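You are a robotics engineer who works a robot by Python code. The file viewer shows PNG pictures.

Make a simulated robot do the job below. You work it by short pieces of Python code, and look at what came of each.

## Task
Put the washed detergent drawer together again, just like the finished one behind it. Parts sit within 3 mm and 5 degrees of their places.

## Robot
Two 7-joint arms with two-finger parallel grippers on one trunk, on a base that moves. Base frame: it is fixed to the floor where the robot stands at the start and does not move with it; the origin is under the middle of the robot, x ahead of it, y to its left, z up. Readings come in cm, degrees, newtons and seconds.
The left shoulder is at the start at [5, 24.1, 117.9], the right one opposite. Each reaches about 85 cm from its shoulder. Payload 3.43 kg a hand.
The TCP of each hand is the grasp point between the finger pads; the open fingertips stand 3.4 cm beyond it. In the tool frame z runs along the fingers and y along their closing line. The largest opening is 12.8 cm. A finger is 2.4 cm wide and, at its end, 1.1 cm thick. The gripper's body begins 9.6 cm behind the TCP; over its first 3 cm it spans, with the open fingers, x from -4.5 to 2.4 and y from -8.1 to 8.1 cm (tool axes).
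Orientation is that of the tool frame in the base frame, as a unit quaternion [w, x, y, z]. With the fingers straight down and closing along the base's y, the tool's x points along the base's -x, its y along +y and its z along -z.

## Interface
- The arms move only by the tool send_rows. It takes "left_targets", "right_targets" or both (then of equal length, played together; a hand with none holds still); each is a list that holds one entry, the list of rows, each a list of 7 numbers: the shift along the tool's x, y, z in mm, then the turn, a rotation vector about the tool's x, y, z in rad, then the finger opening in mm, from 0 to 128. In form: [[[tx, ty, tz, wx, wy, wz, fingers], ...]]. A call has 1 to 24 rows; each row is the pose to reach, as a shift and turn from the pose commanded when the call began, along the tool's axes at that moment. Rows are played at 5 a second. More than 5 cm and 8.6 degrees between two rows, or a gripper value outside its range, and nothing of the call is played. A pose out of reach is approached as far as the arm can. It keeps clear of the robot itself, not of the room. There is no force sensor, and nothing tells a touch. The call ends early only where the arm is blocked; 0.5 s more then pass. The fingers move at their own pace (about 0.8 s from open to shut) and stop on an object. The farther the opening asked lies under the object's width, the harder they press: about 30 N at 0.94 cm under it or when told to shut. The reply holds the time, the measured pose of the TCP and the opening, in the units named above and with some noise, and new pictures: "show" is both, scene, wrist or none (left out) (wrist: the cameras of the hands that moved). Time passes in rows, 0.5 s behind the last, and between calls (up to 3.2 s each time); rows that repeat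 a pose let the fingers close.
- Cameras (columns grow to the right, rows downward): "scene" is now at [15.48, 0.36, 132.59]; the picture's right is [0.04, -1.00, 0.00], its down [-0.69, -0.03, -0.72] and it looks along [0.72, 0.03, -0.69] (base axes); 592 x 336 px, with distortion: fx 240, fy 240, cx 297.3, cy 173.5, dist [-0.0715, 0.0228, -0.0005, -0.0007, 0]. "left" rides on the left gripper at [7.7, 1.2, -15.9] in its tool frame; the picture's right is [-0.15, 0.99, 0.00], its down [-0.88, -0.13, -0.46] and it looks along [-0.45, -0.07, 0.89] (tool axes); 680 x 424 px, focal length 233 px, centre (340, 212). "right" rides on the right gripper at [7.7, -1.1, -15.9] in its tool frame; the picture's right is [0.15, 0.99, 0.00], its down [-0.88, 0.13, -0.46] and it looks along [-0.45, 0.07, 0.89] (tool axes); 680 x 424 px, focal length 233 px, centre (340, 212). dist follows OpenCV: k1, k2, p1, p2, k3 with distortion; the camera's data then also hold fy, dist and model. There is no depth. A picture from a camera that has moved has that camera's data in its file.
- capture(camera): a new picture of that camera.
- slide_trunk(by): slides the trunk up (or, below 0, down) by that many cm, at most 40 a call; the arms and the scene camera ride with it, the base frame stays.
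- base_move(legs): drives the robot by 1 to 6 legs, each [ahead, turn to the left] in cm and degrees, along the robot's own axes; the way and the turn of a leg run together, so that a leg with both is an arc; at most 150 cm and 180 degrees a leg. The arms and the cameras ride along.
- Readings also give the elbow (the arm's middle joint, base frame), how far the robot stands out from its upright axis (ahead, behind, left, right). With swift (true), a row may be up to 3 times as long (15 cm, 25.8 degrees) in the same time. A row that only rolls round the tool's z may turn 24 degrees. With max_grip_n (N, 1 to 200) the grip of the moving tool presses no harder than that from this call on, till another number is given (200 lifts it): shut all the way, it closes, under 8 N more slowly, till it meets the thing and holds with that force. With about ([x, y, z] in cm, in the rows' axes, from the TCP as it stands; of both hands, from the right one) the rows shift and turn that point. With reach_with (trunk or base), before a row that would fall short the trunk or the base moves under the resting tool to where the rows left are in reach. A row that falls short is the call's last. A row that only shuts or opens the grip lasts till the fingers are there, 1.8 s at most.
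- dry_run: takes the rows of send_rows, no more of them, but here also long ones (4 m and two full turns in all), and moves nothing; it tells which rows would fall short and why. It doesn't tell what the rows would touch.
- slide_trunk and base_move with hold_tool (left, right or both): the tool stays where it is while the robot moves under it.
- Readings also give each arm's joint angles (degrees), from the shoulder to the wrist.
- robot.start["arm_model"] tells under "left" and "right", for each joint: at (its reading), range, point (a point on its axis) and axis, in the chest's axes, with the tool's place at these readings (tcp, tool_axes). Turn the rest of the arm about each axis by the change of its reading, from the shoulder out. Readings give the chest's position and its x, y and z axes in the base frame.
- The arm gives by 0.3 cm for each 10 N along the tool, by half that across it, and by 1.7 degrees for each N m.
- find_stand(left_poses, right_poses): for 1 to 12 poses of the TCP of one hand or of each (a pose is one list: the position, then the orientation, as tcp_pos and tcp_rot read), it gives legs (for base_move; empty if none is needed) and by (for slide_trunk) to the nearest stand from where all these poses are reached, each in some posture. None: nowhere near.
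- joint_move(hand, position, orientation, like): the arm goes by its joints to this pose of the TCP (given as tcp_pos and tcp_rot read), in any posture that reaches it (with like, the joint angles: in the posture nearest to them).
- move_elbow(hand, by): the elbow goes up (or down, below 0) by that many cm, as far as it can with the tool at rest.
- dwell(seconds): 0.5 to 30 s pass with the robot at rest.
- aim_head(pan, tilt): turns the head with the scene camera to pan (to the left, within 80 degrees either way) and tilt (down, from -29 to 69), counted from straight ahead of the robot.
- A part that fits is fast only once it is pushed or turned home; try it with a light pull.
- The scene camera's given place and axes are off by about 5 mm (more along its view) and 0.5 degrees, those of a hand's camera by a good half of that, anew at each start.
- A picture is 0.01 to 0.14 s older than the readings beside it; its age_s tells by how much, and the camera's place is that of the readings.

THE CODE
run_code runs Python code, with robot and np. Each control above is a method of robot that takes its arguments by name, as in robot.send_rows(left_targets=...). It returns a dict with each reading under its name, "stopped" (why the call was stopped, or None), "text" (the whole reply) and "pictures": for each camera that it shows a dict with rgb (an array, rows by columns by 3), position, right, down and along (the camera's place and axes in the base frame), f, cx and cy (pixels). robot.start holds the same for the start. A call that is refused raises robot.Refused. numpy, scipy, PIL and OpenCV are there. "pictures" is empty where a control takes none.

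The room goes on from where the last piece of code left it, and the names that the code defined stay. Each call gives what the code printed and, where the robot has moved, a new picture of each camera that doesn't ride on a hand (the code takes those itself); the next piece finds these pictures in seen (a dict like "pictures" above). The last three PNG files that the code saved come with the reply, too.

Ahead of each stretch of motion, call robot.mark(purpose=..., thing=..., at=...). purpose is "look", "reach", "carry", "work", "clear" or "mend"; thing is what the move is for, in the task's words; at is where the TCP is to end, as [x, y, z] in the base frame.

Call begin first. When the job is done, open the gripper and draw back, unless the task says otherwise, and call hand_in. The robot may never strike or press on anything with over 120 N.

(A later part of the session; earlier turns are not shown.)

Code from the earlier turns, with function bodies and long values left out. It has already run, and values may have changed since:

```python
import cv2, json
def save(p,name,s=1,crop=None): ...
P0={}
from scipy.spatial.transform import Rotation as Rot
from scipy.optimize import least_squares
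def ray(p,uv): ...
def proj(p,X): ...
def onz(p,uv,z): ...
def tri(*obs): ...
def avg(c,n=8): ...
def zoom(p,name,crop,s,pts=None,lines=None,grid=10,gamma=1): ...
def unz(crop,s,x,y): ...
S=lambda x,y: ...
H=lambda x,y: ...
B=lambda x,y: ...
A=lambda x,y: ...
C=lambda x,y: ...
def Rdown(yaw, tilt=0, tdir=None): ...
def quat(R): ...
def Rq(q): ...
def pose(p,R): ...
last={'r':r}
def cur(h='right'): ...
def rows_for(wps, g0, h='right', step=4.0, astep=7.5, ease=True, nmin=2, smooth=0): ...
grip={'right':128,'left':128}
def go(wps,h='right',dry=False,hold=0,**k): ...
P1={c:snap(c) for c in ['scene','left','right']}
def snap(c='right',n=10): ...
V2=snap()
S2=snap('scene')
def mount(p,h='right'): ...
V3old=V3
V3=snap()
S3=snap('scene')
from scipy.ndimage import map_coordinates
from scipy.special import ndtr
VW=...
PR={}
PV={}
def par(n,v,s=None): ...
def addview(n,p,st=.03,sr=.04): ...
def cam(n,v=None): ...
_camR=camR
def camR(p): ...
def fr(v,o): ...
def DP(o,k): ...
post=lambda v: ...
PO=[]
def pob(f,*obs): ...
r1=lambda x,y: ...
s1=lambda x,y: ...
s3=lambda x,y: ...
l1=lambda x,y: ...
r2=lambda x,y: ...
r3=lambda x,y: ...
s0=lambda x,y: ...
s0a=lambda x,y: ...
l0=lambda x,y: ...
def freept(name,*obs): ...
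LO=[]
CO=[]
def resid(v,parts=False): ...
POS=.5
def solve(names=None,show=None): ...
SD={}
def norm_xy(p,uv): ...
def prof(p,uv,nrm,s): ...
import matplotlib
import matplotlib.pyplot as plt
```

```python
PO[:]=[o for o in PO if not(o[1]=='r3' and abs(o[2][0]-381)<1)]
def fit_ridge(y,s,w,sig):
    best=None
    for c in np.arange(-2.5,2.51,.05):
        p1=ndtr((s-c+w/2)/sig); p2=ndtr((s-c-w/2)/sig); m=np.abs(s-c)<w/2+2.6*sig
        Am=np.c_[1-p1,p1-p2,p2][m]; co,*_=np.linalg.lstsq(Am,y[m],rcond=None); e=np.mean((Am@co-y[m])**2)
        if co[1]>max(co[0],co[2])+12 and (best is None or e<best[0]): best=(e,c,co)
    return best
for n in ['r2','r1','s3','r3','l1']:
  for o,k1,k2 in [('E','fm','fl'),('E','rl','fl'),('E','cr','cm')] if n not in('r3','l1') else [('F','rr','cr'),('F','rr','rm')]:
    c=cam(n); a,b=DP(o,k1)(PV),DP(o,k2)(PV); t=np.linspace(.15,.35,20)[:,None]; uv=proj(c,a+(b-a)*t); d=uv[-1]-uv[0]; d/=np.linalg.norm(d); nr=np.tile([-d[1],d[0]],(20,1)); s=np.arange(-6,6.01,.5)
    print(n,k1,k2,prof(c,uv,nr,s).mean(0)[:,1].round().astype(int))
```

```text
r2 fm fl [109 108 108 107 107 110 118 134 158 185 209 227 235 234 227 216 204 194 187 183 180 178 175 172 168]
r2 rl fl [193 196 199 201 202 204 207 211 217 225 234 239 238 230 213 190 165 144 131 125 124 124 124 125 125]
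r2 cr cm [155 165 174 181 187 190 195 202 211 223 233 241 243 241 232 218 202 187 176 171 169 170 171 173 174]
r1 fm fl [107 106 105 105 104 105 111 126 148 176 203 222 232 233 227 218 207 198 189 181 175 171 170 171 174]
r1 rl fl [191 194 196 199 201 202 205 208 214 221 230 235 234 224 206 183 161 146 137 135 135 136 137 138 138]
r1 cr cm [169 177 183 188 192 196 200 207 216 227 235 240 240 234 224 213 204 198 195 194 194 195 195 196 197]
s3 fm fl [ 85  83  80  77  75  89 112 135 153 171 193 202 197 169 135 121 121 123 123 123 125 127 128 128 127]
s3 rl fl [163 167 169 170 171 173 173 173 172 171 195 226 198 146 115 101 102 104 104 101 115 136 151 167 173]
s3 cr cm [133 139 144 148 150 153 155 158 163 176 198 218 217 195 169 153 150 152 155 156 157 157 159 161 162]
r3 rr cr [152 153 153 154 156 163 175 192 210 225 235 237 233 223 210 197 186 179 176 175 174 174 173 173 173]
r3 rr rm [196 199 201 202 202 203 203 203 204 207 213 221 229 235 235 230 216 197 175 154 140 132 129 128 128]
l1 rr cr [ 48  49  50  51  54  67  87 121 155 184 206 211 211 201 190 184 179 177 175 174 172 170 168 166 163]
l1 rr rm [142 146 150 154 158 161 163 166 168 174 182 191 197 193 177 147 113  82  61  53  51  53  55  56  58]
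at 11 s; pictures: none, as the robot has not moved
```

```python
SIG={'right':.92,'left':.92,'scene':.5}
def bad(P):  # finger purple
    return ((P[...,2]-P[...,1]>9)&(P[...,0]-P[...,1]>3)).any()
def meas_line(n,f,kind,t0=.1,t1=.9,w=.26,seg=12,sg=.25,nm='',rng=2.0,ch=None,pol=0,minc=12,add=True):
    c=cam(n); a,b=map(np.array,f(PV)); H_,W_=c['rgb'].shape[:2]
    e=proj(c,[a+(b-a)*t0,a+(b-a)*t1]); ln=np.linalg.norm(e[1]-e[0]); k=max(1,int(ln/seg)); out=[]
    sig=SIG[c['cam']]; s=np.arange(-6,6.01,.25)
    for i in range(k):
        t=(t0+(t1-t0)*np.linspace(i/k,(i+1)/k,13))[:,None]; Xs=a+(b-a)*t; uv=proj(c,Xs)
        if ((Xs-c['position'])@c['along']).min()<1 or uv.min()<5 or uv[:,0].max()>W_-6 or uv[:,1].max()>H_-6: continue
        if c['cam']!='scene' and uv[:,1].max()>(250+(uv[:,0].mean()-180)*.085 if c['cam']=='right' else 284-(uv[:,0].mean()-180)*.115): continue
        d=uv[-1]-uv[0]; d/=np.linalg.norm(d); nr=np.array([-d[1],d[0]]); Pf=prof(c,uv,np.tile(nr,(13,1)),s)
        if bad(Pf[:,8:-8]): continue
        y=Pf.mean(0)@np.array(ch if ch is not None else [.3,.6,.1])
        if kind=='ridge':
            side=np.cross(b-a,[0,0,1.]); side/=np.linalg.norm(side); q=proj(c,[Xs[6]-side*w/2,Xs[6]+side*w/2]); wp=abs((q[1]-q[0])@nr)
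            r=fit_ridge(y,s,wp,sig)
            if r is None or abs(r[1])>rng or r[0]>30: continue
            off=r[1]
        else:
            off=fit_edge(y,s,sig,rng,pol,minc)
            if off is None: continue
        out.append(uv[6]+nr*off)
    if out and add: LO.append((f,n,norm_xy(c,out),sg,nm))
    return out
def fit_edge(y,s,sig,rng,pol,minc):
    from scipy.ndimage import gaussian_filter1d
    g=gaussian_filter1d(y,1.6,order=1)*4; g=np.abs(g) if pol==0 else g*pol
    idx=np.where(np.abs(s)<=rng)[0]; i=idx[np.argmax(g[idx])]
    if i in(idx[0],idx[-1]) or g[i]*2.5*sig<minc: return None
    return s[i]+.25*.5*(g[i-1]-g[i+1])/(g[i-1]-2*g[i]+g[i+1])
WALLS=[('fr','fm'),('fm','fl'),('rr','rm'),('rm','rl'),('cr','cm'),('fr','cr'),('cr','rr'),('fm','cm'),('cm','rm'),('fl','rl')]
def wall(o,k1,k2): 
    f1,f2=DP(o,k1),DP(o,k2); return lambda v:(f1(v),f2(v))
def meas_drawer(n,o,skip=(),**k):
    for k1,k2 in WALLS:
        if k1+k2 in skip: continue
        meas_line(n,wall(o,k1,k2),'ridge',nm=o+k1+k2,sg=.35 if VW[n]['cam']=='scene' else .22,**k)
def report(flt=None):
    R_=resid(PV,True)[len(PO):]; d={}
    for o,e in zip(LO+CO,R_):
        if flt and not flt(o): continue
        d.setdefault(o[1],[]).append(f"{o[4]}:{np.mean(e)*o[3]:+.2f}/{np.std(e)*o[3]:.2f}({len(e)})")
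    for n in d: print(n,' '.join(d[n]))
POS=1.0
for it in range(2):
    LO.clear()
    for n in ['s0','l0','r0','s1','l1','r1','r2','s3']: meas_drawer(n,'E')
    for n in ['s0','l1','s3','r3']: meas_drawer(n,'F',skip=('frfm','fmfl','fmcm','frcr') if n!='r3' else ('frfm','fmfl','fmcm'))
    solve()
report()
```

```text
rms 0.6910176038698874
scene_tx=0.07±0.19  scene_rx=0.11±0.15  scene_ty=-0.22±0.21  scene_ry=-0.09±0.15  scene_tz=0.51±0.18  scene_rz=0.22±0.13  left_tx=-0.17±0.17  left_rx=-0.26±0.12  left_ty=0.20±0.18  left_ry=-0.29±0.14  left_tz=0.14±0.20  left_rz=0.10±0.12  right_tx=0.36±0.12  right_rx=-0.09±0.08  right_ty=0.00±0.15  right_ry=-0.08±0.07  right_tz=-0.13±0.19  right_rz=-0.18±0.11  Ex=62.22±0.12  Ey=2.62±0.12  Et=-110.21±0.12  Fx=70.67±0.14  Fy=15.15±0.13  Ft=-19.61±0.14  L=19.80±0.05  W=14.80±0.03  mb=-0.01±0.01  ca=10.05±0.02  zr=90.64±0.21  z0=85.40±100.00  pa=6.88±0.08  pb=-3.80±0.09  pz=88.85±0.35  h1x=71.64±0.14  h1y=-18.88±0.17  h1z=85.55±0.32  h2x=74.99±0.16  h2y=-22.28±0.20  h2z=85.55±0.34  Fh2x=72.23±0.18  Fh2y=12.33±0.16  Fh2z=90.00±0.26  Ftubex=75.80±0.15  Ftubey=9.25±0.15  Ftubez=91.72±0.24
rms 0.7065109944542008
scene_tx=0.04±0.19  scene_rx=0.11±0.15  scene_ty=-0.23±0.21  scene_ry=-0.10±0.15  scene_tz=0.53±0.18  scene_rz=0.25±0.12  left_tx=-0.16±0.17  left_rx=-0.21±0.11  left_ty=0.17±0.18  left_ry=-0.27±0.14  left_tz=0.15±0.20  left_rz=0.12±0.12  right_tx=0.37±0.12  right_rx=-0.08±0.08  right_ty=0.03±0.15  right_ry=-0.08±0.07  right_tz=-0.15±0.19  right_rz=-0.15±0.11  Ex=62.24±0.12  Ey=2.62±0.12  Et=-110.19±0.12  Fx=70.69±0.14  Fy=15.14±0.13  Ft=-19.57±0.14  L=19.79±0.05  W=14.79±0.03  mb=-0.01±0.01  ca=10.04±0.02  zr=90.67±0.21  z0=85.40±100.00  pa=6.87±0.08  pb=-3.80±0.09  pz=88.88±0.35  h1x=71.68±0.14  h1y=-18.87±0.17  h1z=85.58±0.32  h2x=75.02±0.16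  h2y=-22.27±0.20  h2z=85.58±0.34  Fh2x=72.24±0.18  Fh2y=12.34±0.16  Fh2z=90.03±0.26  Ftubex=75.82±0.15  Ftubey=9.25±0.15  Ftubez=91.74±0.24
s0 Efrfm:-0.08/0.00(1) Efmfl:-0.02/0.00(1) Ecrcm:-0.01/0.00(1) Efrcr:+0.00/0.00(2) Ecrrr:+0.05/0.05(2) Efmcm:-0.03/0.02(2) Ecmrm:-0.01/0.00(2) Eflrl:-0.11/0.11(4) Frrrm:-0.16/0.00(1) Frmrl:-0.06/0.00(1) Fcrrr:-0.08/0.00(1) Fcmrm:-0.17/0.00(1) Fflrl:+0.09/0.00(1)
l0 Efmfl:+0.03/0.01(2) Errrm:+0.42/0.11(2) Ermrl:+0.06/0.01(2) Ecrcm:-0.31/0.11(2) Efrcr:-0.13/0.00(2) Ecrrr:+0.04/0.09(4) Ecmrm:+0.06/0.14(3) Eflrl:+0.09/0.00(1)
r0 Errrm:-0.01/0.10(2) Efrcr:+0.03/0.00(1) Ecrrr:+0.02/0.20(3)
s1 Efrfm:-0.04/0.02(2) Efmfl:+0.15/0.00(1) Errrm:+0.01/0.00(2) Ermrl:+0.02/0.00(1) Ecrcm:-0.01/0.03(2) Efrcr:-0.01/0.13(2) Ecrrr:+0.04/0.03(2) Efmcm:+0.02/0.15(3) Ecmrm:-0.01/0.13(3) Eflrl:-0.00/0.06(3)
l1 Efrfm:+0.04/0.08(3) Efmfl:-0.08/0.17(3) Efrcr:-0.42/0.00(1) Efmcm:+0.23/0.00(2) Eflrl:+0.00/0.05(2) Frrrm:+0.24/0.18(2) Frmrl:+0.01/0.00(1) Fcrcm:-0.09/0.05(3) Fcrrr:+0.15/0.11(2) Fcmrm:-0.13/0.01(2) Fflrl:+0.20/0.37(3)
r1 Efrfm:-0.08/0.00(1) Efmfl:-0.03/0.00(1) Errrm:-0.11/0.09(3) Ermrl:+0.07/0.10(3) Ecrcm:+0.12/0.16(3) Efrcr:+0.09/0.03(4) Ecrrr:-0.17/0.21(5) Efmcm:-0.11/0.14(4) Ecmrm:+0.18/0.15(5) Eflrl:-0.04/0.10(5)
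r2 Efrfm:-0.08/0.00(2) Efmfl:+0.08/0.09(3) Errrm:-0.12/0.06(4) Ermrl:+0.09/0.04(4) Ecrcm:+0.08/0.09(5) Efrcr:+0.14/0.06(6) Ecrrr:+0.01/0.10(4) Efmcm:-0.17/0.15(5) Ecmrm:-0.09/0.16(5) Eflrl:-0.01/0.08(10)
s3 Efrfm:-0.07/0.02(2) Efmfl:+0.12/0.00(1) Errrm:+0.04/0.00(2) Ermrl:+0.10/0.00(1) Ecrcm:-0.06/0.00(2) Efrcr:-0.03/0.03(2) Ecrrr:+0.01/0.17(3) Efmcm:+0.15/0.16(3) Ecmrm:-0.05/0.05(2) Eflrl:+0.08/0.17(3) Frrrm:-0.15/0.00(1) Frmrl:+0.30/0.00(1) Fcrcm:+0.39/0.00(1) Fcmrm:-0.11/0.00(1) Fflrl:+0.03/0.06(3)
r3 Frrrm:+0.21/0.07(3) Frmrl:-0.11/0.25(4) Fcrcm:-0.10/0.00(1) Ffrcr:-0.18/0.05(6) Fcrrr:+0.15/0.13(6) Fcmrm:+0.09/0.13(6) Fflrl:-0.01/0.14(15)
at 11 s; pictures: none, as the robot has not moved
```

```python
def meas_circ(n,f,a0=0,a1=360,k=24,sg=.3,nm='',rng=2.0,ch=(.3,.6,.1),pol=0,minc=10,add=True,sector=None):
    c=cam(n); cen,rad=f(PV); out=[]; s=np.arange(-6,6.01,.25)
    base=0
    if sector=='far' or sector=='near':
        d=cen-c['position']; base=np.degrees(np.arctan2(d[1],d[0]))+(180 if sector=='near' else 0)
    for a in np.radians(base+np.linspace(a0,a1,k,endpoint=(a1-a0<360))):
        aa=a+np.linspace(-.06,.06,3); uv=proj(c,cen+rad*np.c_[np.cos(aa),np.sin(aa),0*aa]); d=uv[2]-uv[0]; d/=np.linalg.norm(d); nr=np.array([-d[1],d[0]])
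        if nr@(uv[1]-proj(c,cen)[0])<0: nr=-nr
        if uv.min()<4: continue
        Pf=prof(c,uv,np.tile(nr,(3,1)),s)
        if bad(Pf[:,12:-12]): continue
        off=fit_edge(Pf.mean(0)@np.array(ch),s,SIG[c['cam']],rng,pol,minc)
        if off is not None: out.append(uv[1]+nr*off)
    if out and add: CO.append((f,n,norm_xy(c,out),sg,nm))
    return out
def circ_pts(cen,rad,k=40):
    a=np.linspace(0,2*np.pi,k); return np.array(cen)+rad*np.c_[np.cos(a),np.sin(a),0*a]
print(tri((cam('r3'),r3(791,290)[1]),(cam('s3'),s3(701,321)[1])))
print(tri((cam('r3'),r3(748,287)[1]),(cam('s3'),s3(701,421)[1])))
Xt,_=tri((cam('r3'),r3(791,290)[1]),(cam('s3'),s3(701,321)[1]))
par('Tx',Xt[0]);par('Ty',Xt[1]);par('Tz',Xt[2]);par('Tr',.95);par('Tfr',1.45);par('Tfz',85.55);par('pr',.5)
Ttop=lambda v:(np.array([v['Tx'],v['Ty'],v['Tz']]),v['Tr']); Tfl=lambda v:(np.array([v['Tx'],v['Ty'],v['Tfz']]),v['Tfr'])
Pt=lambda v:(post(v),v['pr'])
par('h1r',1.1);par('h2r',1.2)
H1=lambda v:(np.array([v['h1x'],v['h1y'],v['h1z']]),v['h1r']); H2=lambda v:(np.array([v['h2x'],v['h2y'],v['h1z']]),v['h2r'])
BL=(-.2,.2,.8)
for it in range(2):
    CO.clear()
    meas_circ('r3',Ttop,nm='Ttop',ch=(.5,.3,.2),pol=-1); meas_circ('s3',Ttop,nm='Ttop',ch=(.5,.3,.2),pol=-1,k=12,sg=.5)
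    meas_circ('r3',Tfl,-110,110,nm='Tfl',ch=BL,pol=-1,sector='near'); meas_circ('s3',Tfl,-100,100,nm='Tfl',ch=BL,pol=-1,k=10,sg=.5,sector='near')
    for n in ['r1','r2','s3','s0']: meas_circ(n,Pt,nm='post',pol=-1,k=12,sg=.4,rng=1.5)
    for n in ['r1','r3','s3']:
        meas_circ(n,H1,nm='h1',ch=BL,pol=1,k=16,sg=.5); meas_circ(n,H2,nm='h2',ch=BL,pol=1,k=16,sg=.5)
    solve()
report(lambda o:o[4][0] not in 'EF')
def toolpose(p,h='right'): return np.array(p['rd'][h+'_tcp_pos']),Rq(p['rd'][h+'_tcp_rot'])
def fingers(t,R,o,th=1.1):
    L_=[]
    for sgn in(1,-1):
        L_.append([t+R@np.array(q) for q in [(1.2,sgn*o/2,0),(1.2,sgn*o/2,3.4),(-1.2,sgn*o/2,3.4),(-1.2,sgn*o/2,0)]])
        L_.append([t+R@np.array(q) for q in [(1.2,sgn*o/2,3.4),(1.2,sgn*(o/2+th),3.4),(1.2,sgn*(o/2+th),0)]])
    return L_
t,R=toolpose(V3)
zoom(cam('r3'),'a.png',(270,70,430,270),7,lines=fingers(t,R,5.0)+[circ_pts(*Ttop(PV)),circ_pts(*Tfl(PV))])
```

```text
(array([76.52,  0.04, 91.45]), [array([-0.2, -0.1]), array([-0.1, -0. ])])
(array([76.49, -0.  , 85.35]), [array([0.1, 0.1]), array([0.1, 0. ])])
rms 0.6458553591080194
scene_tx=0.05±0.17  scene_rx=0.23±0.11  scene_ty=-0.35±0.19  scene_ry=-0.04±0.12  scene_tz=0.54±0.18  scene_rz=0.17±0.11  left_tx=-0.14±0.17  left_rx=-0.20±0.11  left_ty=0.17±0.17  left_ry=-0.29±0.14  left_tz=0.16±0.20  left_rz=0.13±0.12  right_tx=0.43±0.11  right_rx=0.04±0.07  right_ty=-0.02±0.14  right_ry=-0.08±0.07  right_tz=-0.16±0.19  right_rz=-0.13±0.10  Ex=62.25±0.12  Ey=2.68±0.11  Et=-110.18±0.11  Fx=70.69±0.14  Fy=15.17±0.13  Ft=-19.49±0.13  L=19.78±0.04  W=14.79±0.03  mb=-0.01±0.01  ca=10.03±0.02  zr=90.68±0.21  z0=85.40±100.00  pa=6.87±0.02  pb=-3.78±0.02  pz=88.89±0.22  h1x=71.74±0.11  h1y=-18.85±0.11  h1z=85.53±0.23  h2x=75.08±0.12  h2y=-22.25±0.11  h2z=85.54±0.27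  Fh2x=72.25±0.17  Fh2y=12.40±0.16  Fh2z=90.06±0.26  Ftubex=75.83±0.15  Ftubey=9.30±0.14  Ftubez=91.74±0.23  Tx=76.53±0.13  Ty=0.08±0.12  Tz=91.48±0.22  Tr=0.87±0.01  Tfr=1.50±0.01  Tfz=85.55±0.23  pr=0.46±0.01  h1r=1.02±0.01  h2r=1.16±0.01
rms 0.6884375243055312
scene_tx=0.03±0.17  scene_rx=0.20±0.11  scene_ty=-0.32±0.19  scene_ry=-0.05±0.12  scene_tz=0.54±0.18  scene_rz=0.19±0.11  left_tx=-0.13±0.17  left_rx=-0.19±0.11  left_ty=0.17±0.17  left_ry=-0.30±0.14  left_tz=0.15±0.20  left_rz=0.13±0.12  right_tx=0.45±0.11  right_rx=0.15±0.07  right_ty=-0.07±0.14  right_ry=-0.09±0.07  right_tz=-0.19±0.19  right_rz=-0.12±0.10  Ex=62.26±0.12  Ey=2.70±0.11  Et=-110.18±0.11  Fx=70.69±0.14  Fy=15.18±0.13  Ft=-19.42±0.13  L=19.78±0.04  W=14.79±0.03  mb=-0.01±0.01  ca=10.03±0.02  zr=90.68±0.21  z0=85.40±100.00  pa=6.87±0.02  pb=-3.78±0.02  pz=88.90±0.22  h1x=71.75±0.11  h1y=-18.83±0.11  h1z=85.54±0.23  h2x=75.09±0.12  h2y=-22.23±0.11  h2z=85.55±0.27  Fh2x=72.25±0.17  Fh2y=12.43±0.16  Fh2z=90.08±0.26  Ftubex=75.82±0.15  Ftubey=9.31±0.14  Ftubez=91.75±0.23  Tx=76.55±0.13  Ty=0.10±0.12  Tz=91.46±0.22  Tr=0.85±0.01  Tfr=1.50±0.01  Tfz=85.54±0.23  pr=0.46±0.01  h1r=1.02±0.01  h2r=1.16±0.01
r3 Ttop:-0.02/0.41(24) Tfl:+0.00/0.23(24) h1:+0.07/0.06(16) h2:+0.06/0.11(16)
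s3 Ttop:+0.01/0.22(12) Tfl:-0.11/0.21(10) post:+0.03/0.16(12) h1:+0.09/0.21(16) h2:+0.12/0.13(16)
r1 post:-0.08/0.20(12) h1:-0.18/0.11(16) h2:-0.18/0.12(16)
r2 post:+0.05/0.11(12)
s0 post:-0.03/0.18(12)
at 11 s; pictures: a.png
```

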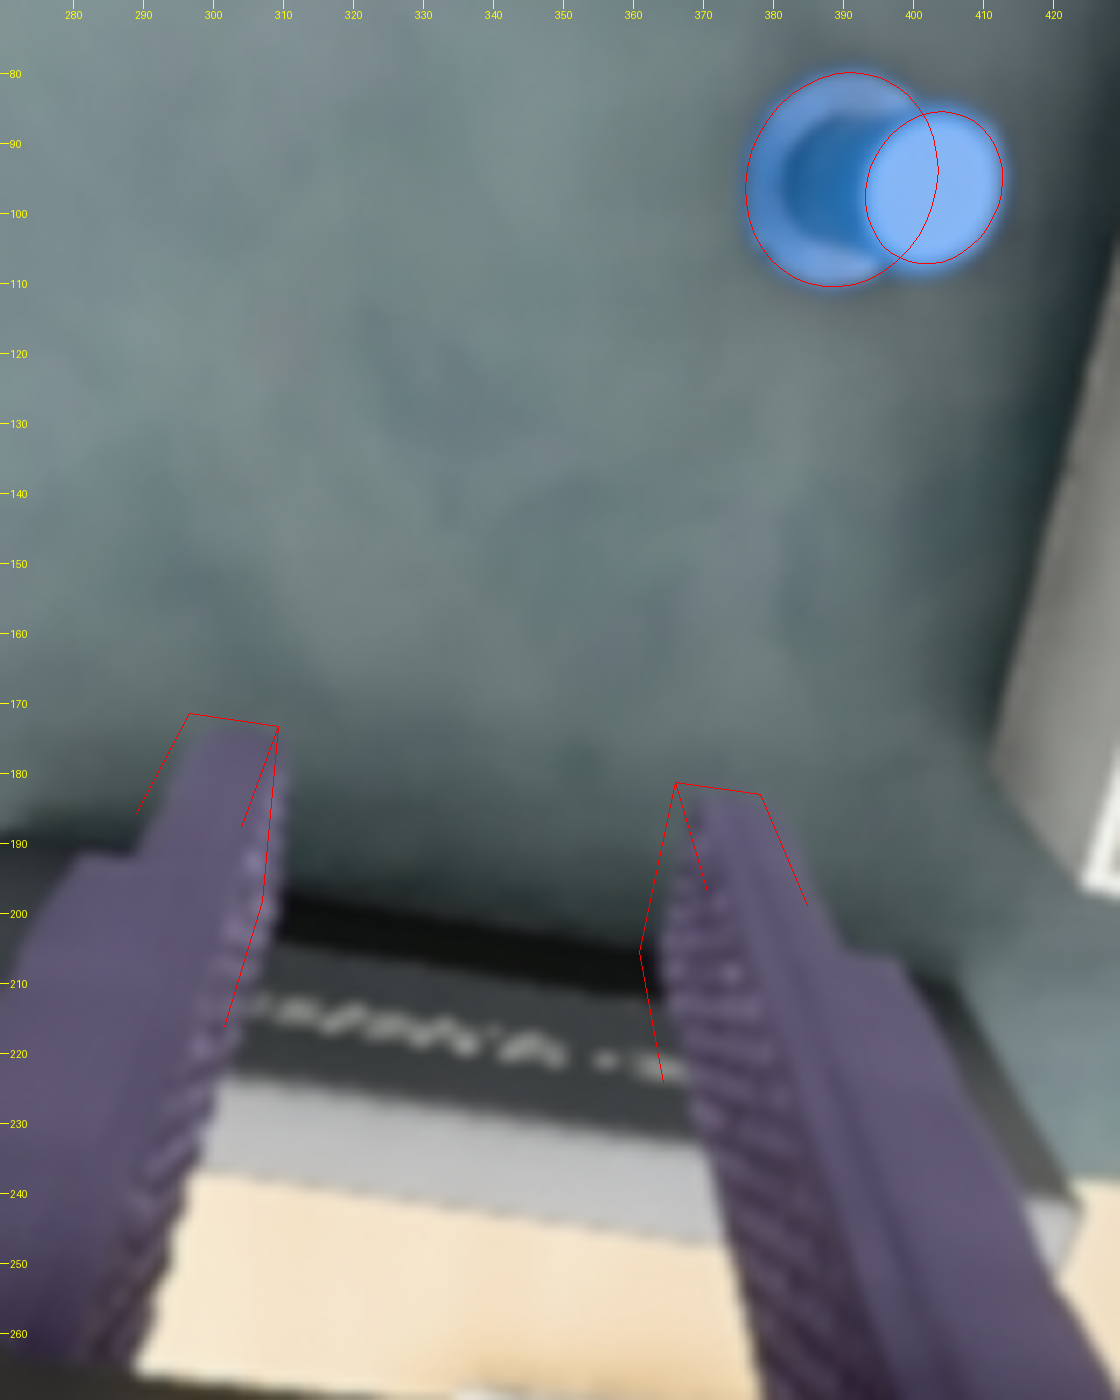

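```python
MT=[]
def go(wps,h='right',dry=False,hold=0,**k):
    kw={x:k.pop(x) for x in ['max_grip_n'] if x in k}
    rows=rows_for(wps,grip[h],h,**k); rows+= [rows[-1]]*hold
    if dry: 
        print(len(rows),robot.dry_run(**{h+'_targets':[rows]})['text']); return
    r=robot.send_rows(**{h+'_targets':[rows]},show='wrist',**kw); last['r']=r; grip[h]=wps[-1][2]
    p,R=cur(h); c=r['pictures'][h]; MT.append((h,R.T@(c['position']-p),camR(c)@R))
    print('t',r['time'],'rows',len(rows),'stopped',r['stopped'],'tcp',p,'err',p-wps[-1][0],'rot err',np.degrees(Rot.from_matrix(R@wps[-1][1].T).as_rotvec()),'open',r[h+'_opening'],'j',r[h+'_joint angles'],'chest z',r['chest position'][2],'mount',MT[-1][1])
    return r
robot.mark(purpose='reach',thing='siphon tube',at=[76.5,0.05,92.5])
RT=Rdown(-20.2)
go([([76.5,0.0,96.6],RT,44),([76.5,0.0,92.5],RT,44)],step=2.5,smooth=.5)
V4=snap(); addview('r4',V4); print(*mount(V4))
t,R=toolpose(V4)
zoom(cam('r4'),'a.png',(270,110,410,270),7,lines=fingers(t,R,4.4)+[circ_pts(*Ttop(PV)),circ_pts(*Tfl(PV))])
zoom(V4,'b.png',(60,0,680,290),2.3,grid=20)
```

```text
t 12.6 rows 7 stopped None tcp [76.43  0.02 92.77] err [-0.07  0.02  0.27] rot err [-0.17 -0.32 -0.31] open 4.35 j [90.2, 49.8, -93.1, 91.7, -90.4, 87.1, -106.4] chest z 117.89 mount [  7.64  -1.19 -15.79]
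[  7.64  -1.19 -15.79] [[ 0.15  0.99  0.  ]
 [-0.88  0.13 -0.46]
 [-0.45  0.07  0.89]]
at 13 s; pictures: scene, a.png, b.png
```

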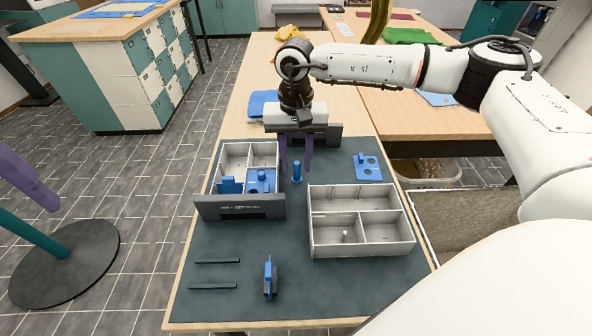

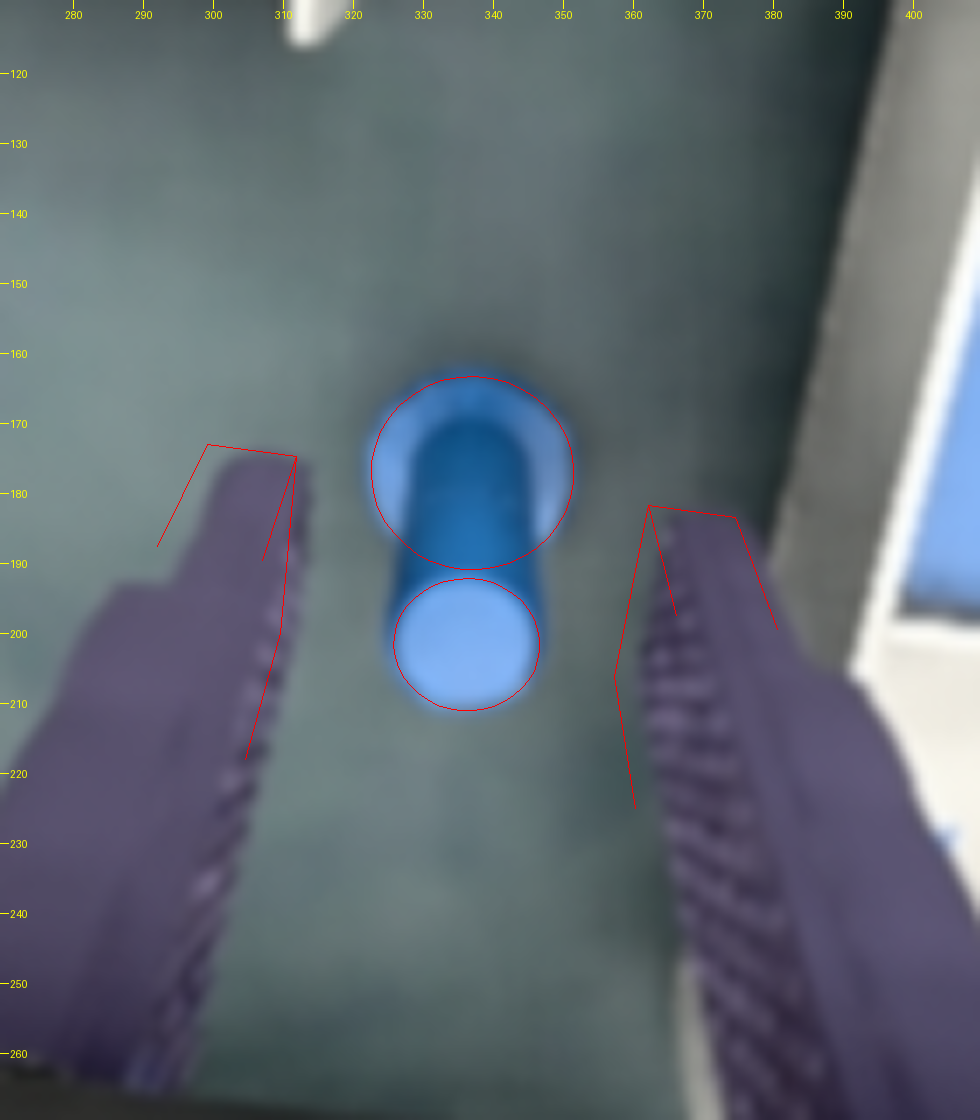

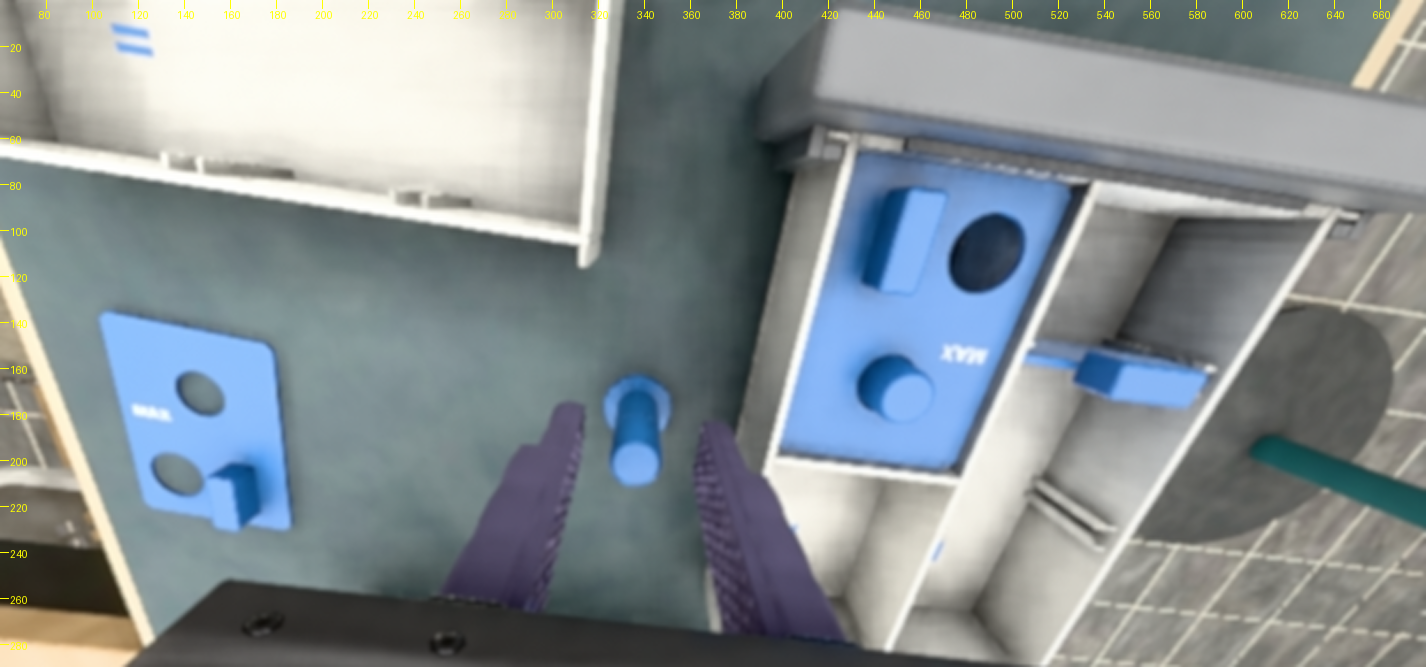

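```python
p,R=cur()
robot.mark(purpose='reach',thing='siphon tube',at=[76.45,-0.08,92.7])
go([(p+RT@np.array([0,-.1,0]),RT,6)],nmin=5,ease=False)
V5=snap(); addview('r5',V5)
zoom(cam('r5'),'a.png',(270,110,410,270),6,lines=[circ_pts(*Ttop(PV)),circ_pts(*Tfl(PV))])
print(post(PV))
```

```text
t 13.8 rows 5 stopped None tcp [76.48 -0.21 92.68] err [ 0.08 -0.14 -0.09] rot err [-0.07  0.25  0.16] open 1.77 j [90.0, 49.8, -92.9, 90.7, -89.8, 87.3, -108.0] chest z 117.9 mount [  7.52  -1.2  -15.88]
[56.34 -2.44 88.9 ]
at 14 s; pictures: scene, a.png
```

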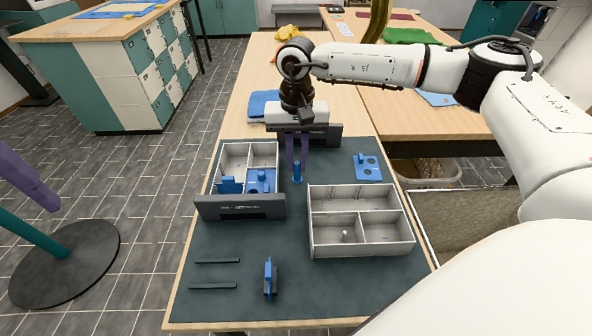

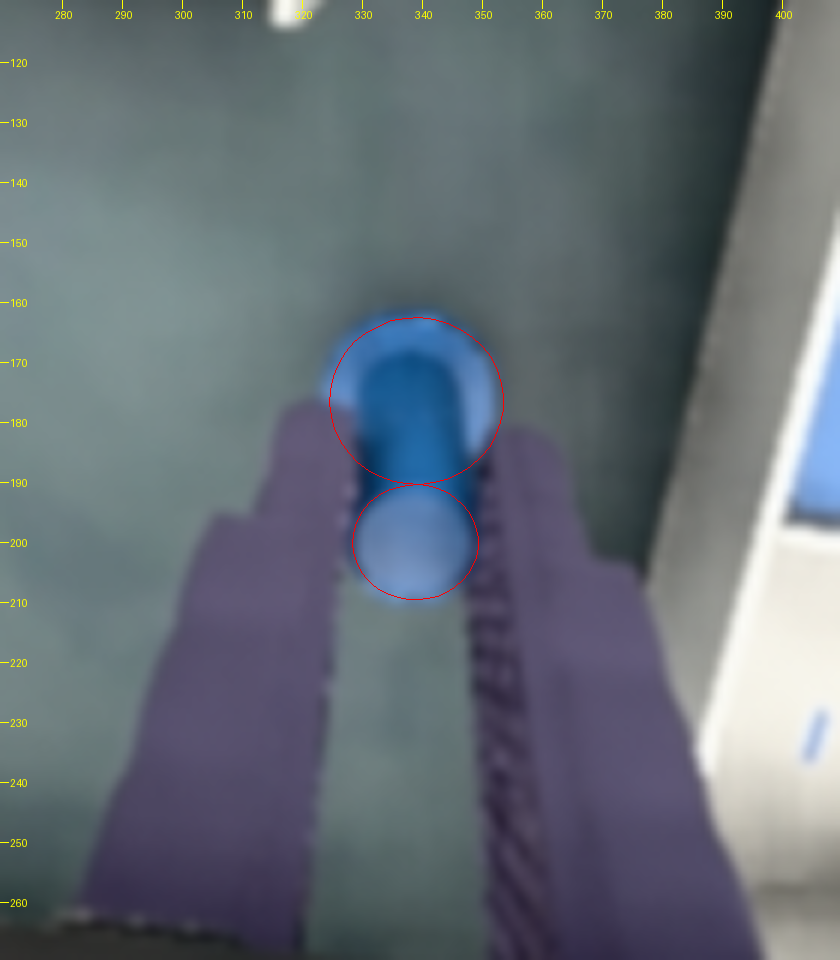

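```python
print([m[1] for m in MT])
def mk(r_,d_,a_):
    M=np.array([r_,d_,a_]); u,s,vt=np.linalg.svd(M); return u@vt
Ms=[mount(x)[1] for x in (V2,V3,V4,V5)]+[camR(P0['right'])@Rq([0.001,0,1,0]),camR(P1['right'])@Rq([0,-.097,.995,0])]
MR=Rot.from_matrix(Ms).mean().as_matrix(); print(np.round(MR,4).tolist(),[np.degrees(Rot.from_matrix(m@MR.T).as_rotvec()) for m in Ms])
MP=np.array([7.65,-1.2,-15.88])
def tool_of(p):
    R=_camR(p).T@MR if 'R0' not in p else p['R0'].T@MR
    return np.array(p['position'])-R@MP,R
def cur(h='right'):
    if h=='right': return tool_of(robot.capture(camera='right')['pictures']['right'])
    r=last['r']; return np.array(r[h+'_tcp_pos'],float),Rq(r[h+'_tcp_rot'])
for x in (V2,V3,V4,V5): print(tool_of(x)[0],np.degrees(Rot.from_matrix(tool_of(x)[1]@RT.T).as_rotvec()))
p5,R5=tool_of(V5)
off=np.array([PV['Tx'],PV['Ty'],0])-p5*[1,1,0]+RT@np.array([0,-.05,0]); print(off)
tg=post(PV)-off; tg[2]=98.6
wps=[(p5+[0,0,7.2],R5,6),([tg[0],tg[1],p5[2]+7.2],R5,6),(tg,R5,6)]
go(wps,dry=True,step=3,smooth=.5)
robot.mark(purpose='carry',thing='siphon tube',at=[tg[0],tg[1],93.0])
go(wps,step=3,smooth=.5)
V6=snap(); addview('r6',V6); S6=snap('scene'); addview('s6',S6)
zoom(cam('r6'),'a.png',(220,60,460,280),5,lines=[circ_pts(*Pt(PV))])
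zoom(cam('s6'),'b.png',(290,140,430,270),7,lines=[circ_pts(*Pt(PV))])
```

```text
[array([  7.64,  -1.19, -15.79]), array([  7.52,  -1.2 , -15.88])]
[[0.1467, 0.9892, -0.0001], [-0.8805, 0.1305, -0.4558], [-0.4508, 0.067, 0.8901]] [array([-0.06, -0.13, -0.05]), array([ 0.18, -0.06,  0.13]), array([ 0.05,  0.06, -0.06]), array([-0.08, -0.05,  0.01]), array([-0.13,  0.07, -0.04]), array([0.03, 0.11, 0.01])]
[ 64.95  -3.2  102.96] [ 0.07  0.29 12.19]
[82.49 -7.39 98.08] [ 0.1   0.03 -1.55]
[76.45  0.   92.68] [-0.21 -0.36 -0.39]
[76.58 -0.23 92.67] [-0.02  0.31  0.19]
[-0.05  0.28  0.  ]
11 every row is in reach
t 16.4 rows 11 stopped None tcp [56.21 -2.86 98.42] err [-0.19 -0.13 -0.18] rot err [ 0.1  -0.25 -0.12] open 1.76 j [96.0, 73.9, -86.4, 138.4, -81.9, 94.8, -83.8] chest z 117.98 mount [  7.65  -1.2  -15.88]
at 16 s; pictures: scene, a.png, b.png
```

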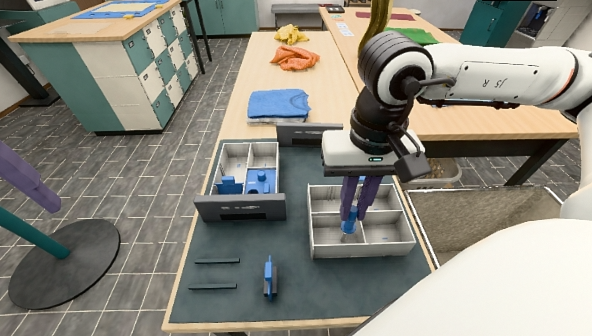

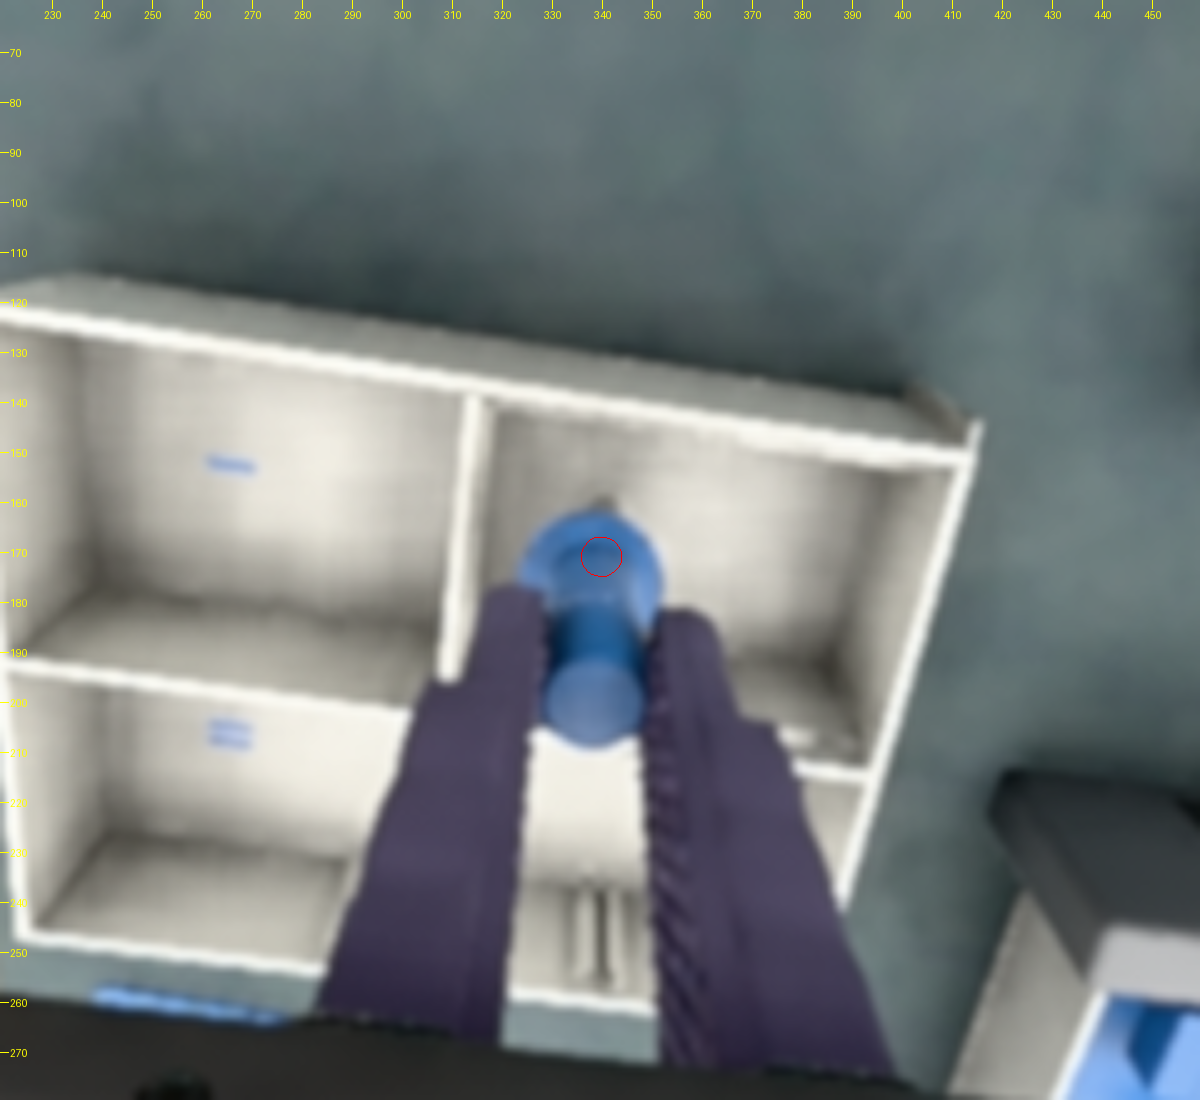

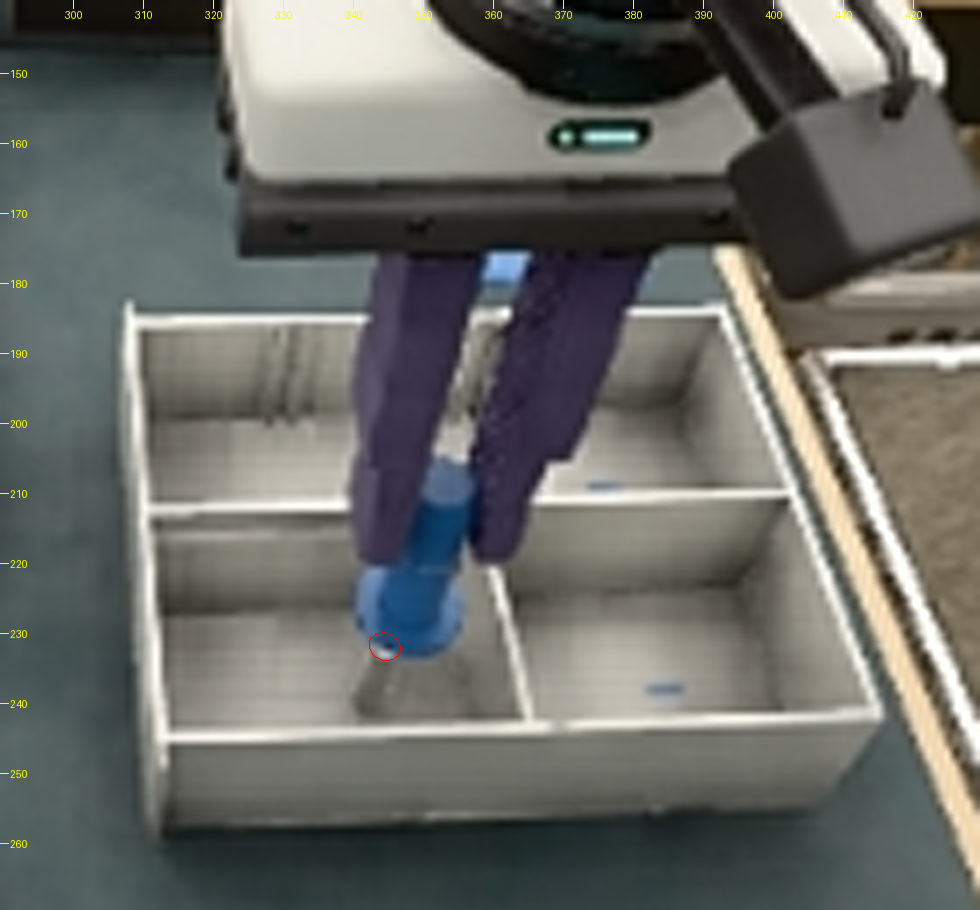

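```python
meas_drawer('r6','E'); meas_drawer('r4','E'); meas_drawer('r4','F',skip=('frfm','fmfl','fmcm')); meas_drawer('s6','E')
p6,R6=tool_of(V6); print(p6,np.degrees(Rot.from_matrix(R6@R5.T).as_rotvec()))
T5=np.array([PV['Tx'],PV['Ty'],PV['Tfz']])+RT@np.array([0,-.06,0]); pred=p6+R6@R5.T@(T5-p5); print('pred flange',pred)
par('Gx',pred[0]);par('Gy',pred[1]);par('Gdz',pred[2]-PV['Tfz'],.05)
Gfl=lambda v:(np.array([v['Gx'],v['Gy'],v['Tfz']+v['Gdz']]),v['Tfr'])
RB=(-.6,0,.6)
CO[:]=[o for o in CO if o[4]!='Ttop']
for n in ['r3','r4']: meas_circ(n,Ttop,-80,80,nm='Ttop',ch=BL,pol=-1,sector='far',k=12)
meas_circ('r4',Tfl,-120,120,nm='Tfl',ch=BL,pol=-1,sector='near')
meas_circ('r4',H1,nm='h1',ch=BL,pol=1,k=16,sg=.5)
meas_circ('r6',Gfl,-100,100,nm='Gfl',ch=(1,0,0),pol=1,sector='near'); meas_circ('s6',Gfl,-110,110,nm='Gfl',ch=(1,0,0),pol=1,sector='near',k=12,sg=.5)
solve()
report(lambda o:o[1] in('r4','r6','s6'))
print({n:np.round([PV[n+'_'+k] for k in ['tx','ty','tz','rx','ry','rz']],2).tolist() for n in VW})
print('post',post(PV),'flange',Gfl(PV))
zoom(cam('r6'),'a.png',(300,130,380,220),12,lines=[circ_pts(*Pt(PV)),circ_pts(*Gfl(PV)),circ_pts(post(PV)*[1,1,0]+[0,0,85.6],.46)])
```

```text
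[56.21 -2.86 98.42] [ 0.1  -0.25 -0.12]
pred flange [56.18 -2.57 91.29]
rms 0.7262178650885768
scene_tx=0.02±0.13  scene_rx=0.28±0.11  scene_ty=-0.47±0.18  scene_ry=-0.09±0.11  scene_tz=0.53±0.17  scene_rz=0.09±0.09  left_tx=-0.08±0.13  left_rx=-0.19±0.10  left_ty=0.24±0.16  left_ry=-0.19±0.13  left_tz=0.23±0.19  left_rz=0.12±0.11  right_tx=0.41±0.09  right_rx=0.06±0.06  right_ty=0.04±0.12  right_ry=-0.01±0.05  right_tz=-0.17±0.18  right_rz=-0.22±0.08  Ex=62.34±0.09  Ey=2.64±0.08  Et=-110.35±0.08  Fx=70.78±0.10  Fy=15.17±0.09  Ft=-19.60±0.10  L=19.81±0.03  W=14.81±0.02  mb=-0.01±0.01  ca=10.05±0.02  zr=90.67±0.21  z0=85.40±100.00  pa=6.88±0.02  pb=-3.79±0.02  pz=88.88±0.21  h1x=71.76±0.08  h1y=-18.91±0.09  h1z=85.50±0.21  h2x=75.10±0.09  h2y=-22.33±0.09  h2z=85.52±0.26  Fh2x=72.36±0.15  Fh2y=12.36±0.13  Fh2z=90.04±0.26  Ftubex=75.90±0.12  Ftubey=9.27±0.12  Ftubez=91.75±0.23  Tx=76.58±0.09  Ty=0.02±0.09  Tz=91.28±0.21  Tr=0.93±0.02  Tfr=1.49±0.01  Tfz=85.53±0.21  pr=0.46±0.01  h1r=1.02±0.01  h2r=1.16±0.01  Gx=56.21±0.09  Gy=-2.75±0.08  Gdz=5.69±0.05
r6 Efrfm:-0.23/0.01(2) Errrm:-0.03/0.05(4) Ermrl:+0.11/0.09(3) Ecrcm:-0.00/0.19(3) Efrcr:+0.00/0.14(6) Ecrrr:-0.04/0.07(4) Ecmrm:+0.10/0.13(5) Eflrl:+0.04/0.06(4) Gfl:-0.06/0.28(22)
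r4 Efmfl:+0.06/0.12(3) Eflrl:-0.03/0.11(11) Fcrcm:-0.03/0.01(2) Ffrcr:-0.11/0.06(3) Fcmrm:-0.04/0.24(4) Fflrl:-0.03/0.18(8) Ttop:-0.33/0.55(12) Tfl:+0.01/0.23(24) h1:+0.01/0.15(16)
s6 Efrfm:+0.08/0.04(2) Errrm:+0.10/0.02(2) Ermrl:+0.03/0.00(1) Ecrcm:+0.12/0.00(1) Efrcr:-0.14/0.07(3) Ecrrr:-0.03/0.04(2) Efmcm:-0.23/0.00(1) Ecmrm:-0.17/0.00(1) Eflrl:-0.15/0.00(1) Gfl:+0.56/0.30(9)
{'s0': [0.03, 0.04, -0.05, -0.02, -0.03, -0.03], 'l0': [-0.01, -0.04, 0.05, 0.01, -0.07, -0.05], 'r0': [-0.01, 0.02, -0.0, 0.01, 0.01, 0.0], 's1': [-0.01, -0.0, -0.0, -0.0, 0.01, -0.0], 'l1': [-0.0, 0.01, -0.0, -0.01, 0.01, 0.01], 'r1': [0.0, 0.01, -0.02, -0.01, -0.0, 0.0], 'r2': [0.03, -0.01, 0.03, 0.0, -0.0, -0.03], 's2': [0.0, 0.0, 0.0, 0.0, 0.0, 0.0], 'r3': [-0.03, -0.0, -0.01, 0.0, -0.03, -0.01], 's3': [-0.0, -0.0, 0.01, 0.01, 0.0, 0.0], 'r4': [0.03, -0.01, -0.0, -0.01, 0.01, 0.02], 'r5': [0.0, 0.0, 0.0, 0.0, 0.0, 0.0], 'r6': [-0.03, 0.01, 0.01, 0.01, 0.02, 0.02], 's6': [0.01, -0.0, 0.0, -0.0, -0.01, 0.0]}
post [56.4  -2.49 88.88] flange (array([56.21, -2.75, 91.22]), 1.4921352570896471)
at 16 s; pictures: a.png
```

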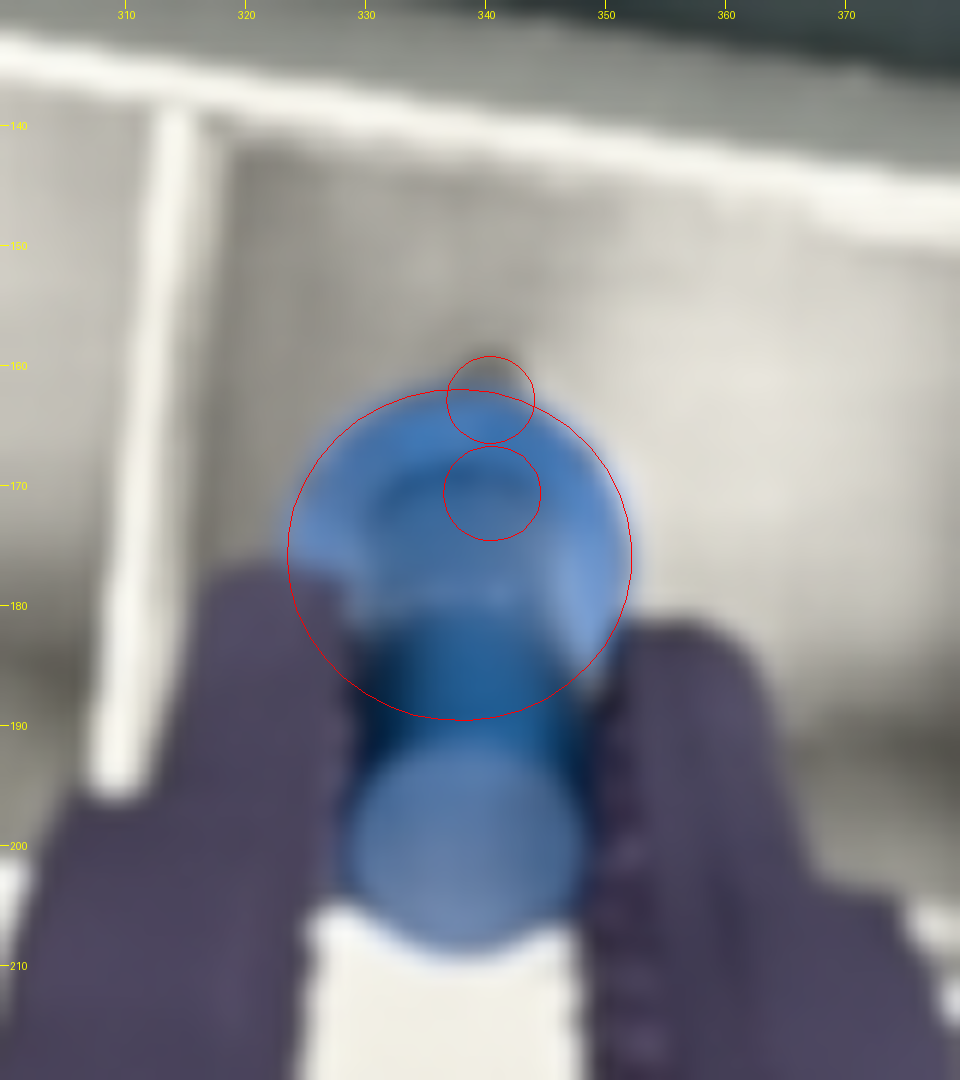

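```python
G6=Gfl(PV)[0]; dxy=(post(PV)-G6)*[1,1,0]
tubeT=p6+dxy
go([(tubeT+[0,0,-1.7],R5,6)],nmin=3)
p,R=cur(); fl=p+R@R6.T@(G6-p6); print('flange',fl,'err',fl-post(PV),np.degrees(Rot.from_matrix(R@R5.T).as_rotvec()))
```

```text
t 17.3 rows 3 stopped None tcp [56.54 -2.62 96.66] err [ 0.14 -0.02 -0.06] rot err [-0.01 -0.24  0.02] open 1.76 j [93.5, 73.2, -88.0, 138.4, -85.3, 92.8, -83.6] chest z 117.98 mount [  7.65  -1.2  -15.88]
flange [56.54 -2.53 89.46] err [ 0.14 -0.04  0.58] [-0.01 -0.24  0.02]
at 17 s; pictures: scene
```

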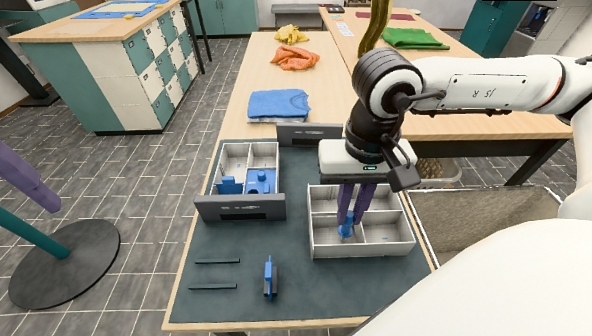

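```python
p,R=cur()
tg=p+[-.11,.035,-1.3]
go([(tg*[1,1,0]+[0,0,p[2]-.3],R5,6),(tg,R5,6)],step=.4,ease=False)
p,R=cur(); fl=p+R@R6.T@(G6-p6); print('flange',fl,'err',fl-post(PV),np.degrees(Rot.from_matrix(R@R5.T).as_rotvec()))
V7=snap(); addview('r7',V7)
zoom(cam('r7'),'a.png',(280,120,420,230),8,lines=[circ_pts(fl,1.49)]+[wall('E',*w)(PV) for w in WALLS])
```

```text
t 18.5 rows 4 stopped None tcp [56.49 -2.59 95.46] err [ 0.06 -0.    0.09] rot err [-0.13  0.21 -0.  ] open 1.76 j [95.0, 72.9, -92.7, 138.1, -87.0, 90.5, -83.6] chest z 117.9 mount [  7.65  -1.2  -15.88]
flange [56.43 -2.51 88.26] err [ 0.04 -0.02 -0.63] [-0.13  0.21 -0.  ]
at 18 s; pictures: scene, a.png
```

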